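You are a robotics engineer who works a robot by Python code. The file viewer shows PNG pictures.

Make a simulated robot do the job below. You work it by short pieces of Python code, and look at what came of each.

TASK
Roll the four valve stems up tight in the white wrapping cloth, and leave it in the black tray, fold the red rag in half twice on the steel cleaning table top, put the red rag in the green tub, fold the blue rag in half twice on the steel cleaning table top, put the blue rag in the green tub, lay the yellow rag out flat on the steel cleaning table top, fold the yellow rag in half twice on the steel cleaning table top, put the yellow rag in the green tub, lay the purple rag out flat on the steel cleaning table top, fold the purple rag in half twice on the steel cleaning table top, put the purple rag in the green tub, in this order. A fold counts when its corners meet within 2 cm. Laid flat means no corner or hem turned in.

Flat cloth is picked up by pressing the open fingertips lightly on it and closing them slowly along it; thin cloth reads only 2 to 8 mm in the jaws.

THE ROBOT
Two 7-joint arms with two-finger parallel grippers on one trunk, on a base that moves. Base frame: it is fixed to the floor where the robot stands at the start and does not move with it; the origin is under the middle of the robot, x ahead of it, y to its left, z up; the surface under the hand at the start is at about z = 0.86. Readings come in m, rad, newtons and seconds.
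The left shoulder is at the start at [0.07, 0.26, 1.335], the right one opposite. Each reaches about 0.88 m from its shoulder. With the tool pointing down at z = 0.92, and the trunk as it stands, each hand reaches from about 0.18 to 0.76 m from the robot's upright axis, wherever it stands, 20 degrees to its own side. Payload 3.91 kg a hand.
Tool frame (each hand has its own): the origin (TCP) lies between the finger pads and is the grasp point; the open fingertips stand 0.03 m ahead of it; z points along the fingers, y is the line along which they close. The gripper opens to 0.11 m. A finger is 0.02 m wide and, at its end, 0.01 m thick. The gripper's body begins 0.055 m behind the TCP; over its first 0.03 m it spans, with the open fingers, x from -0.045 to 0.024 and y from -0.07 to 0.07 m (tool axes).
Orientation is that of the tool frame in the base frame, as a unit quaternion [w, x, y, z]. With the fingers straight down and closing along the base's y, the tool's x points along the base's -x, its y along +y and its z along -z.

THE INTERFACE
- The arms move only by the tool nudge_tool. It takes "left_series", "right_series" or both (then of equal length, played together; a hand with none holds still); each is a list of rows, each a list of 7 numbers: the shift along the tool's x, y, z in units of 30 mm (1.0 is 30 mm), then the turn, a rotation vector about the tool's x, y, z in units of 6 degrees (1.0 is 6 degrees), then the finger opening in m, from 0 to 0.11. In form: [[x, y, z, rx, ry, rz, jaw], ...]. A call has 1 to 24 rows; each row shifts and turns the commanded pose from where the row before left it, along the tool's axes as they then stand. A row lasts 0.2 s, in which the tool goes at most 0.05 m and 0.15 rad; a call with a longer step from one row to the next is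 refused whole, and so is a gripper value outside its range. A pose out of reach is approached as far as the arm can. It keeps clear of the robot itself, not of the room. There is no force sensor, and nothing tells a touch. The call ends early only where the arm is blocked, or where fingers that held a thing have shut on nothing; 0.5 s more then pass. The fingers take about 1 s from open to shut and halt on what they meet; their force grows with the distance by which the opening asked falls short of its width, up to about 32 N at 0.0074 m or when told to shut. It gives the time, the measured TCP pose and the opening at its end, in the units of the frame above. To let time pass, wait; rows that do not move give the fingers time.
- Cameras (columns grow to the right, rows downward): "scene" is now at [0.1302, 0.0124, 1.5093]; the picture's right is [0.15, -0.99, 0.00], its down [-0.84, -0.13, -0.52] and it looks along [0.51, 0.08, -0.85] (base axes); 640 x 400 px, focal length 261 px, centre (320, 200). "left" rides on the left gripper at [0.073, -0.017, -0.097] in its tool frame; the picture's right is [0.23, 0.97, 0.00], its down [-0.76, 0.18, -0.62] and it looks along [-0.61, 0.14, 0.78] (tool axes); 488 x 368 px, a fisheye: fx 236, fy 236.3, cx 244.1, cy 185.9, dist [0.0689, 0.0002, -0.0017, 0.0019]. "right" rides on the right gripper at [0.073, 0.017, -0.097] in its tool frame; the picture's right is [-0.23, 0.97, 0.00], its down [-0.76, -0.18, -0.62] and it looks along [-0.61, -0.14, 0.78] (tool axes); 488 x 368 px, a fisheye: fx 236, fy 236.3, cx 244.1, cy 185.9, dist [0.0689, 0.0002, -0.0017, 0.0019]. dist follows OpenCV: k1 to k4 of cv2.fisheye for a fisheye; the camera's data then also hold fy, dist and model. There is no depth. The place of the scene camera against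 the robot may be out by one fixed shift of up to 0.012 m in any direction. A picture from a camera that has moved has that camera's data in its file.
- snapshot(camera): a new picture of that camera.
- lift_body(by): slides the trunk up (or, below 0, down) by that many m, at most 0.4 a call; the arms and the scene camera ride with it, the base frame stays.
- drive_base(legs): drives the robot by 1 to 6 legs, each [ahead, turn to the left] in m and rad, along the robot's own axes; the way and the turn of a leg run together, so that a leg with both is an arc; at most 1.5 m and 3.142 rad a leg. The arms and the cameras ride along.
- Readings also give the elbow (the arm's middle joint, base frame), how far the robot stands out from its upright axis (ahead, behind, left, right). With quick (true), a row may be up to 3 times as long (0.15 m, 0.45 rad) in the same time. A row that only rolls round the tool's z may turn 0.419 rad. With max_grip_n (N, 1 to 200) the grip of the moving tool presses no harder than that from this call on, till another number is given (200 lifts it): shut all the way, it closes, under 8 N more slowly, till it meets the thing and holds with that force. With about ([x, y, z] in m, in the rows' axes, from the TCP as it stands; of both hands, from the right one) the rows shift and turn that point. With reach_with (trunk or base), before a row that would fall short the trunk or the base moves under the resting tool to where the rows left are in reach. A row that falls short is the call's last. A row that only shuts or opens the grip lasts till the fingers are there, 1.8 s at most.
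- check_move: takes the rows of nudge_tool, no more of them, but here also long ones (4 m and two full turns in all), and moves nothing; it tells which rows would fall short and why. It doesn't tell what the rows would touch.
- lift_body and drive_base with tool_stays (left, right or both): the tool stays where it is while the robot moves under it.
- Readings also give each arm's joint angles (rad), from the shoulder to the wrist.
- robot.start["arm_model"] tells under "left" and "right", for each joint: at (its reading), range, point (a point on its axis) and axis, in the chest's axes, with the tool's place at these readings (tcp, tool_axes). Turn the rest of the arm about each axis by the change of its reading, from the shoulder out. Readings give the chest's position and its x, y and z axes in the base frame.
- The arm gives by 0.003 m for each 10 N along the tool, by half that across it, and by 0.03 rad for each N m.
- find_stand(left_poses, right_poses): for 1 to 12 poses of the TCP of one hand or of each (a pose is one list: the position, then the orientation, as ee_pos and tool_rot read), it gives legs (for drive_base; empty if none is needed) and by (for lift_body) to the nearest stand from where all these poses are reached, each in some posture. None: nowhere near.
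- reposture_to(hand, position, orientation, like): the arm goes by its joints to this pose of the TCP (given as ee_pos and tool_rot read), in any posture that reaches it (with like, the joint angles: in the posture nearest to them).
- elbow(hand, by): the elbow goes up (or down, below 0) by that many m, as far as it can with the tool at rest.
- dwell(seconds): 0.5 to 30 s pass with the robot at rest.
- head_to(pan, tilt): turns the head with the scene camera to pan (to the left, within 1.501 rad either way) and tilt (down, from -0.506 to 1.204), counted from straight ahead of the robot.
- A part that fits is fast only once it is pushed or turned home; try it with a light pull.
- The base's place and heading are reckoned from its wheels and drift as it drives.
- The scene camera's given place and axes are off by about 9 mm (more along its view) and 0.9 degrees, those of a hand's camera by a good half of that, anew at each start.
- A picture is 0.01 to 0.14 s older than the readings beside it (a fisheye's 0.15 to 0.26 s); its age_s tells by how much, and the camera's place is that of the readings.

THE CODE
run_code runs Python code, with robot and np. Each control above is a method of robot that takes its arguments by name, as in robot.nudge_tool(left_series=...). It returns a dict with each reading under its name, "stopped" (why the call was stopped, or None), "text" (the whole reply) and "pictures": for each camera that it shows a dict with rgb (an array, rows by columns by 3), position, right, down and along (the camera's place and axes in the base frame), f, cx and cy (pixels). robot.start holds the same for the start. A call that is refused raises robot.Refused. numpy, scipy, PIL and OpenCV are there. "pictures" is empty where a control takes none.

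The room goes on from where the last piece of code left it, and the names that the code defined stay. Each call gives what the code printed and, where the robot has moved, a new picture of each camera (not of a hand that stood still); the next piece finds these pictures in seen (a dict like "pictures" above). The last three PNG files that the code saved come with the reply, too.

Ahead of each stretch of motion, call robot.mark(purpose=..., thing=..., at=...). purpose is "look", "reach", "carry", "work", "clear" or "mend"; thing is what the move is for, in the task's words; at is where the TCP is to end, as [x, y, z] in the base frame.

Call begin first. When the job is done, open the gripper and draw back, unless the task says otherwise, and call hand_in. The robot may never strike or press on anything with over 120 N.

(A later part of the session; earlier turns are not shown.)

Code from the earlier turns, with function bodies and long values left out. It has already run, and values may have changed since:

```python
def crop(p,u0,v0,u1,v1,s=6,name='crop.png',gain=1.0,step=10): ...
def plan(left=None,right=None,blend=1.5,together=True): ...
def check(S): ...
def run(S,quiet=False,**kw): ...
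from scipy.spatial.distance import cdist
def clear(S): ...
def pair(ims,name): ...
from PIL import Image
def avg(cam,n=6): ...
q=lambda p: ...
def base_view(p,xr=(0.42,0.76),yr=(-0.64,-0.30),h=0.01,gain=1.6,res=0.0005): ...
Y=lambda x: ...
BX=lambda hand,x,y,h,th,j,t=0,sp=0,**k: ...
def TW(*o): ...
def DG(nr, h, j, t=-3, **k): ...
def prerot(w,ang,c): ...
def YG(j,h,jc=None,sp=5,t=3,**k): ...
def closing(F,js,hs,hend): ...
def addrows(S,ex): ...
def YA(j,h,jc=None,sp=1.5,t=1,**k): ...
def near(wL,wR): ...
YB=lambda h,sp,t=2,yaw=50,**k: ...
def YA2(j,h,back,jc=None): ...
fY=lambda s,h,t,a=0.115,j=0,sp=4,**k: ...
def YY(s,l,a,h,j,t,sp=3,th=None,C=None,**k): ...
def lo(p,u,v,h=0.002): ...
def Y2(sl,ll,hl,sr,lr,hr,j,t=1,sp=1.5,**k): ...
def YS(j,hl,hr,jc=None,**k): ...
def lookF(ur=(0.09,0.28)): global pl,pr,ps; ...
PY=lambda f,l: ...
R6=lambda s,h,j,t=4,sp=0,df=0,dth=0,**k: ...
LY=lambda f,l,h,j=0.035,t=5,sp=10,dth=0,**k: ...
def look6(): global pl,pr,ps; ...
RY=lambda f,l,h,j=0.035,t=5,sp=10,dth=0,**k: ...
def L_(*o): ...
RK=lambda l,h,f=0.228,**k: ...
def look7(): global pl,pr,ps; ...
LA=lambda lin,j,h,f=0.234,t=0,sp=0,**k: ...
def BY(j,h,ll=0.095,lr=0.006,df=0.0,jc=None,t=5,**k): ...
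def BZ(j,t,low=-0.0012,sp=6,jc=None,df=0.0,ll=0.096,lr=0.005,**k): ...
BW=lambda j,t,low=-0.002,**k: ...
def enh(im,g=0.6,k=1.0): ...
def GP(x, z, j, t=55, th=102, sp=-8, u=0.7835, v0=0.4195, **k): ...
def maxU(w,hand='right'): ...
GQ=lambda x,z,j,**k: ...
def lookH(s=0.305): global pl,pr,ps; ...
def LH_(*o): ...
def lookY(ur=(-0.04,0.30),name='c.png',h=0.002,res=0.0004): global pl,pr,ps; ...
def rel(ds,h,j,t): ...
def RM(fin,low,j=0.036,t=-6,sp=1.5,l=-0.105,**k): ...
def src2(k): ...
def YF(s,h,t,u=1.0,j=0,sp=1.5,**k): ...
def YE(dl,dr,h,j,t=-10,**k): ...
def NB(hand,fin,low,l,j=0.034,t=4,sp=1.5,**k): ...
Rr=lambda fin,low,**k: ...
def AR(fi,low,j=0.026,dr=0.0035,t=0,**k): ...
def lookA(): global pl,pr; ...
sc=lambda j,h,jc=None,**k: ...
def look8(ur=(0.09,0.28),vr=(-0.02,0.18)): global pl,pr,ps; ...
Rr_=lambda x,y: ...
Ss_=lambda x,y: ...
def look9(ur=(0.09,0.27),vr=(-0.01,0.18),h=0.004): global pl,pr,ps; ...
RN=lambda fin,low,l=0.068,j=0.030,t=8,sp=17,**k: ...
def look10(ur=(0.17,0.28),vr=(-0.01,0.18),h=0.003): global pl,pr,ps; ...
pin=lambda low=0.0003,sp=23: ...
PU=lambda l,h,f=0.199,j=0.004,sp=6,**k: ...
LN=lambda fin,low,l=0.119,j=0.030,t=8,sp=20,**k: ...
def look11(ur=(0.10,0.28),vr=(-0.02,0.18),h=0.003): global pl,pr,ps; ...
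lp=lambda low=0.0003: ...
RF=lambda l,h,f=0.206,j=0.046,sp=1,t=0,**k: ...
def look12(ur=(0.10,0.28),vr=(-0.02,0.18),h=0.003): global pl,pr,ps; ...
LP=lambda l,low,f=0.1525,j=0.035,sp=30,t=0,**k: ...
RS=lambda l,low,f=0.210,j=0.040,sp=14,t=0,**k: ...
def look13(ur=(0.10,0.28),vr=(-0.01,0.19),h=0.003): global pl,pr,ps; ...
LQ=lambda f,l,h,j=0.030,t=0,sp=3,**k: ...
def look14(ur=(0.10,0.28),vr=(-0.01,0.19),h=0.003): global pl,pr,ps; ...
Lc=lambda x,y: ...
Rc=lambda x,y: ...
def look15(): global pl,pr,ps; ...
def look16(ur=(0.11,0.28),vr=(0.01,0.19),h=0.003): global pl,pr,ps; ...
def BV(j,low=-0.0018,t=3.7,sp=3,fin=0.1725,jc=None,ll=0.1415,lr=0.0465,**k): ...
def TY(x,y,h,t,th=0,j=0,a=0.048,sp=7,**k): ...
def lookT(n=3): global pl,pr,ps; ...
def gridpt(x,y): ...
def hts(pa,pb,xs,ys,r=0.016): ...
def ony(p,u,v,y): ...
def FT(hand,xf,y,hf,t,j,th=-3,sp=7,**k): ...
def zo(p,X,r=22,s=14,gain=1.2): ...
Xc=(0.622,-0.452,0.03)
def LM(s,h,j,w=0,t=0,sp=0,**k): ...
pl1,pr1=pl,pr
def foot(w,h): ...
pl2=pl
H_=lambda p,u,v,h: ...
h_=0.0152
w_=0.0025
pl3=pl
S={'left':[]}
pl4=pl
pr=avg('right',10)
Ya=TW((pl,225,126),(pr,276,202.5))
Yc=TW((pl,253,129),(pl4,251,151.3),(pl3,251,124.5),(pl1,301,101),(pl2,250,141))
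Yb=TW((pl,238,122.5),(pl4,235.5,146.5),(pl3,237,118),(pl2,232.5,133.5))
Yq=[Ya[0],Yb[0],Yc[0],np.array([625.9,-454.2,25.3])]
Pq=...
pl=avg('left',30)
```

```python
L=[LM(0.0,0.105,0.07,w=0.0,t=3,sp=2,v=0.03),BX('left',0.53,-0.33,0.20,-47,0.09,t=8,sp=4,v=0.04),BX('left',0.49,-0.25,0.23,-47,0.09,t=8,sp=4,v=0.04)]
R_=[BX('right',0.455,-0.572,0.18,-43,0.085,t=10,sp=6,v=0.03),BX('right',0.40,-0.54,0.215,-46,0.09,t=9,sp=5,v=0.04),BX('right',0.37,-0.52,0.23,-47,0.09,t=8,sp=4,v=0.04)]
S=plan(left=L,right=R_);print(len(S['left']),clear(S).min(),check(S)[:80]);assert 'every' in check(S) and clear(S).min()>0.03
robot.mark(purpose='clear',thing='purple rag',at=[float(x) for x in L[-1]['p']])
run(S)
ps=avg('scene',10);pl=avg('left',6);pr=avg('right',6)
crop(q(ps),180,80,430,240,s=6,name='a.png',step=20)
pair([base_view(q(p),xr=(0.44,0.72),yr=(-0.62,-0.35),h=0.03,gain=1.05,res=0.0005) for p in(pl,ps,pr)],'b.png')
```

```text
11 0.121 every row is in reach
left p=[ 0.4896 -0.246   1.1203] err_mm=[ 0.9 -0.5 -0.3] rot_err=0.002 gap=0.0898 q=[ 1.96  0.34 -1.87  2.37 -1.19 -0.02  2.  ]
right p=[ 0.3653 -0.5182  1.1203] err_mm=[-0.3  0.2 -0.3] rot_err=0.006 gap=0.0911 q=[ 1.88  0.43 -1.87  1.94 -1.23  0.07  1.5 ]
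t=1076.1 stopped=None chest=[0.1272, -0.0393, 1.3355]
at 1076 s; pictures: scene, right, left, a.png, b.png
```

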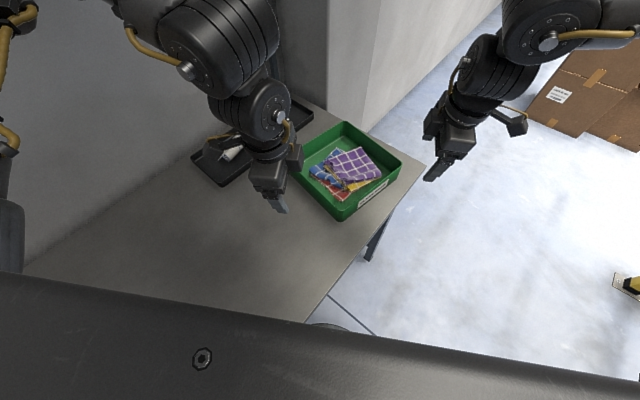

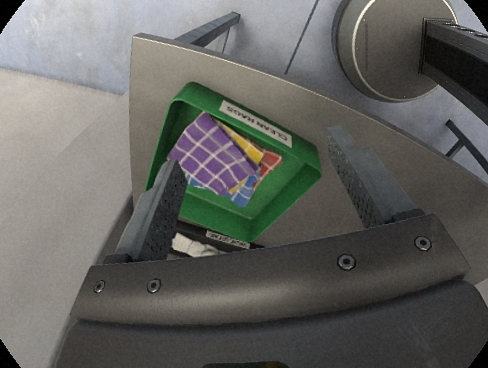

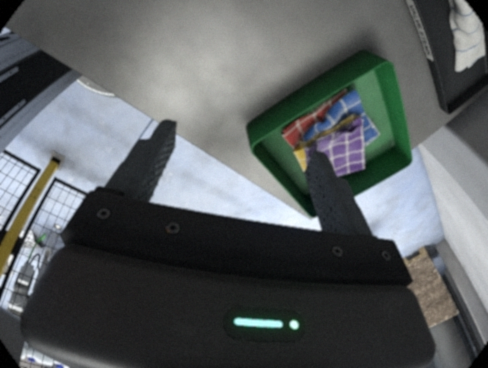

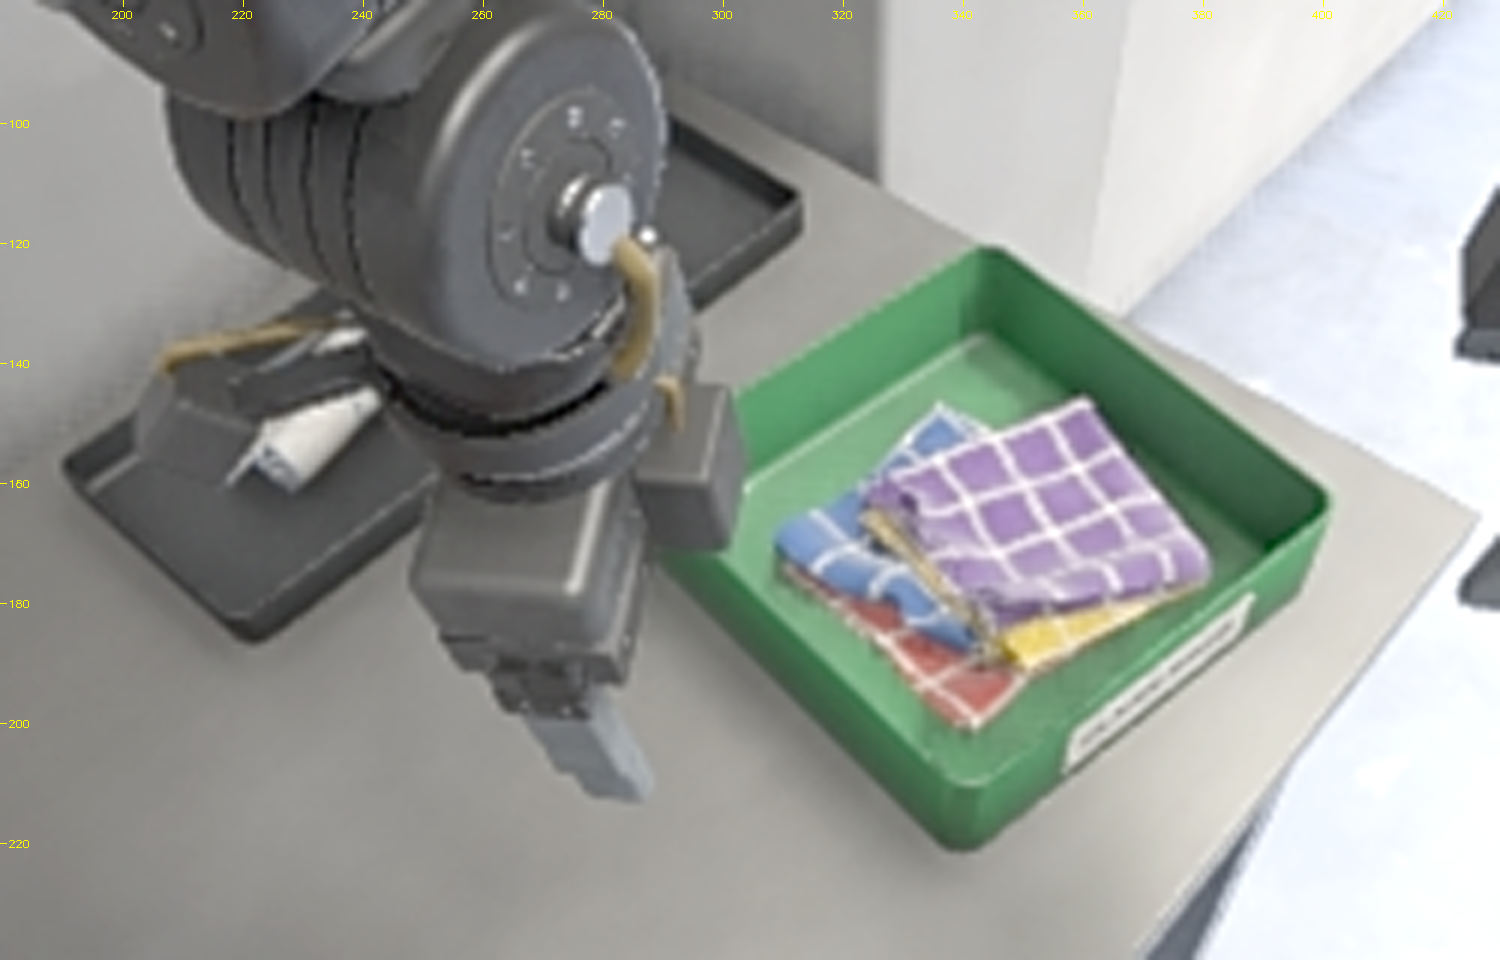

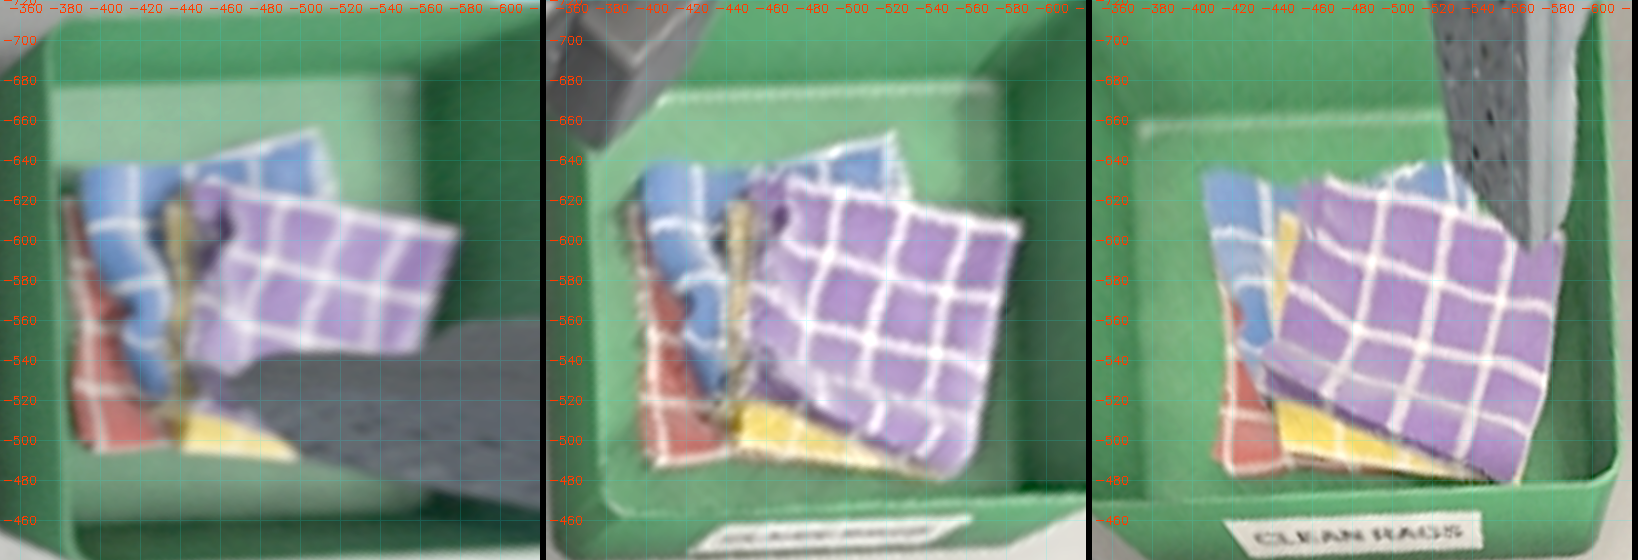

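```python
ps=avg('scene',24);pl=avg('left',24);pr=avg('right',16)
Xn=(0.52,-0.452,0.048)
pair([zo(pl,Xn,r=20,s=15,gain=1.3),zo(ps,Xn,r=16,s=19,gain=1.25),zo(pr,Xn,r=20,s=15,gain=1.25)],'a.png')
```

```text
at 1076 s; pictures: a.png
```

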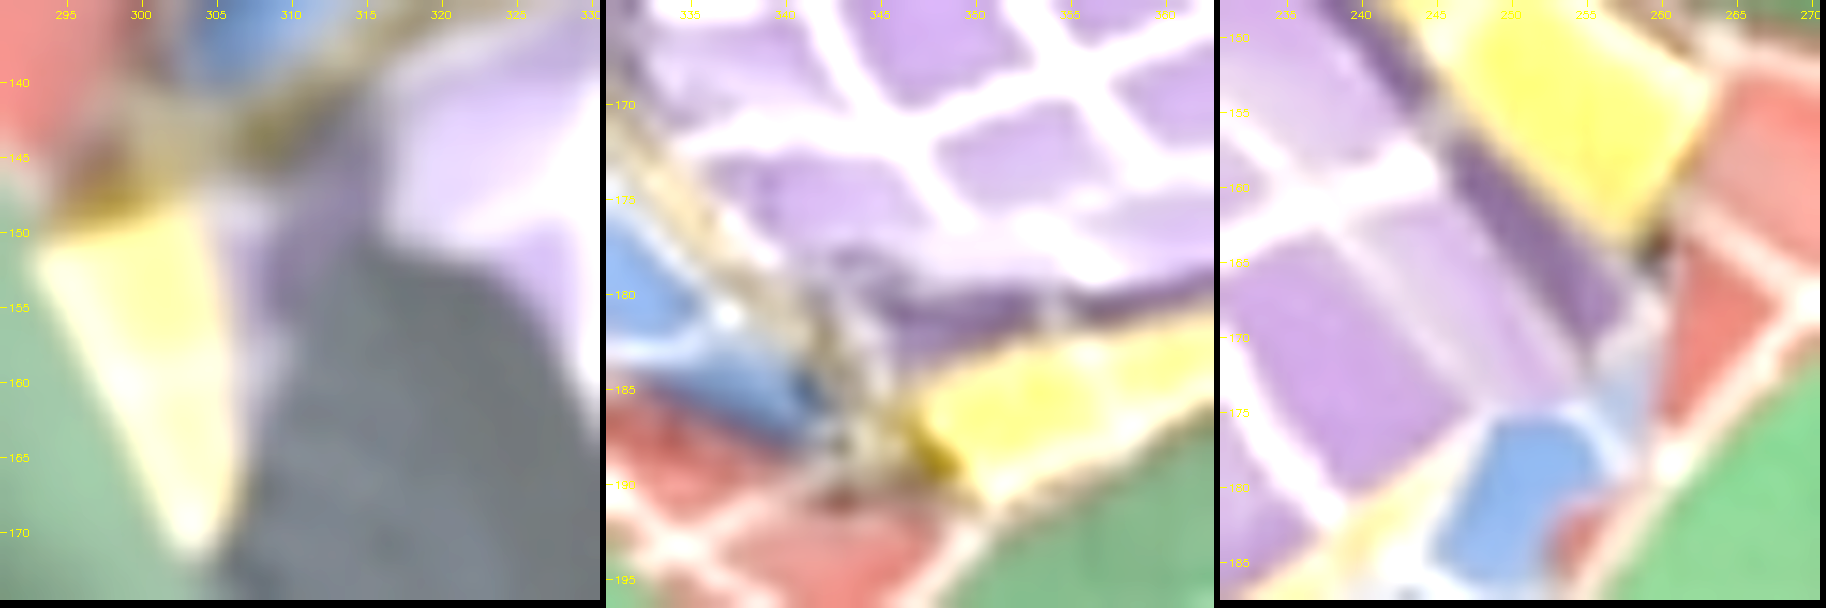

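```python
U_=TW((pl,316,150.5),(ps,346,179.5),(pr,255,174));Lo=TW((pl,305.5,148),(ps,344.8,184.7),(pr,259.5,168))
print(U_,Lo,np.linalg.norm(U_[0]-Lo[0]),np.linalg.norm((U_[0]-Lo[0])[:2]))
print(TW((ps,346,179.5),(pr,255,174)),TW((ps,344.8,184.7),(pr,259.5,168)))
pair([crop(q(pl),285,115,365,175,s=11,name=None,step=10,gain=1.0),crop(q(pr),205,125,275,190,s=11,name=None,step=10,gain=1.0)],'a.png')
```

```text
(array([ 526.3, -445.5,   53.2]), [0.0048, 0.0046, 0.0042]) (array([ 517.3, -439.3,   42.2]), [0.0011, 0.0017, 0.0009]) 15.506127820961616 10.928860873851393
(array([ 519.3, -445.2,   60.4]), [0.0014, 0.0014]) (array([ 516.3, -439.6,   44.1]), [0.0011, 0.0011])
at 1076 s; pictures: a.png
```

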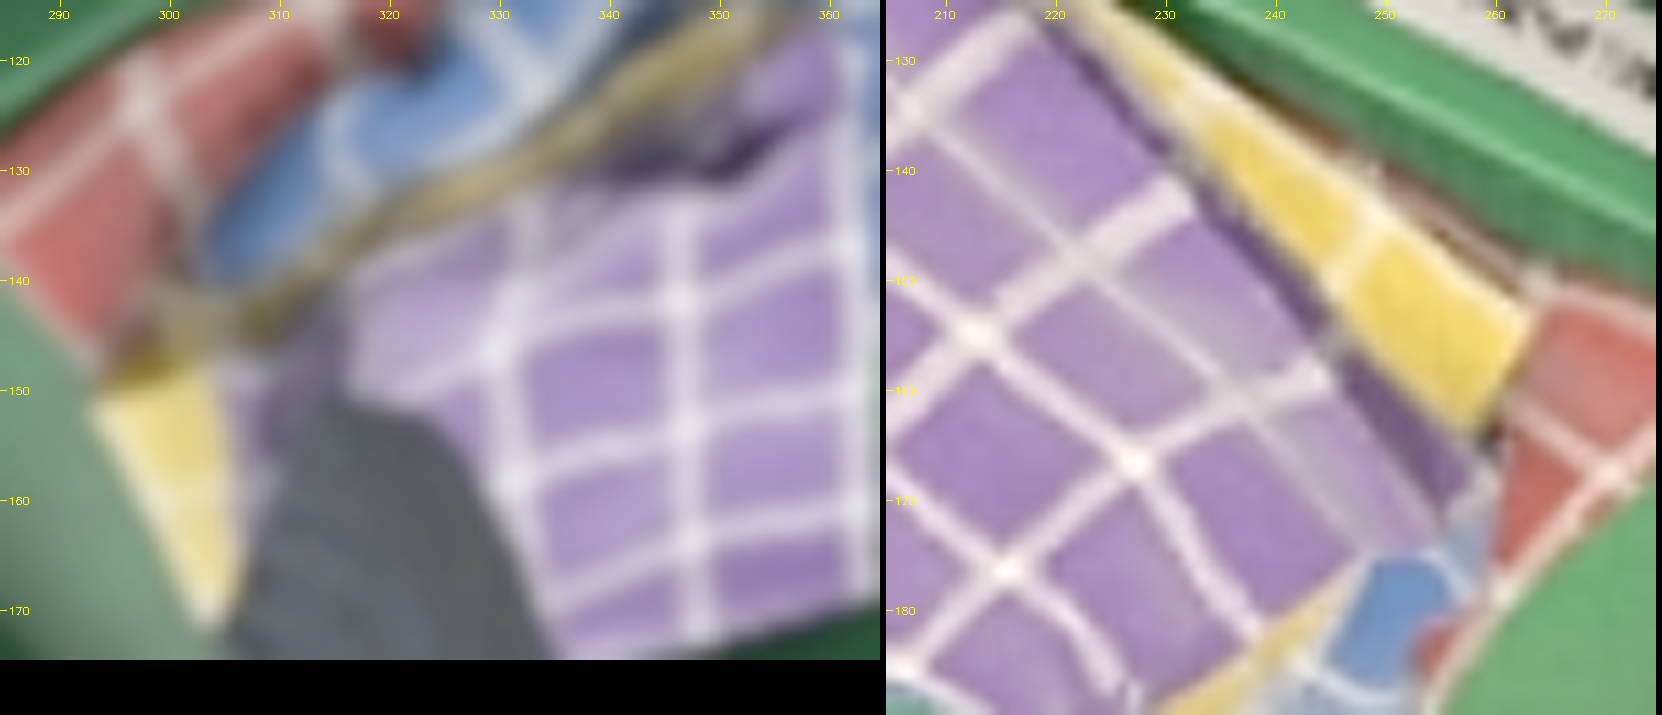

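Request:
hand_in()

```text
Handed in.
```

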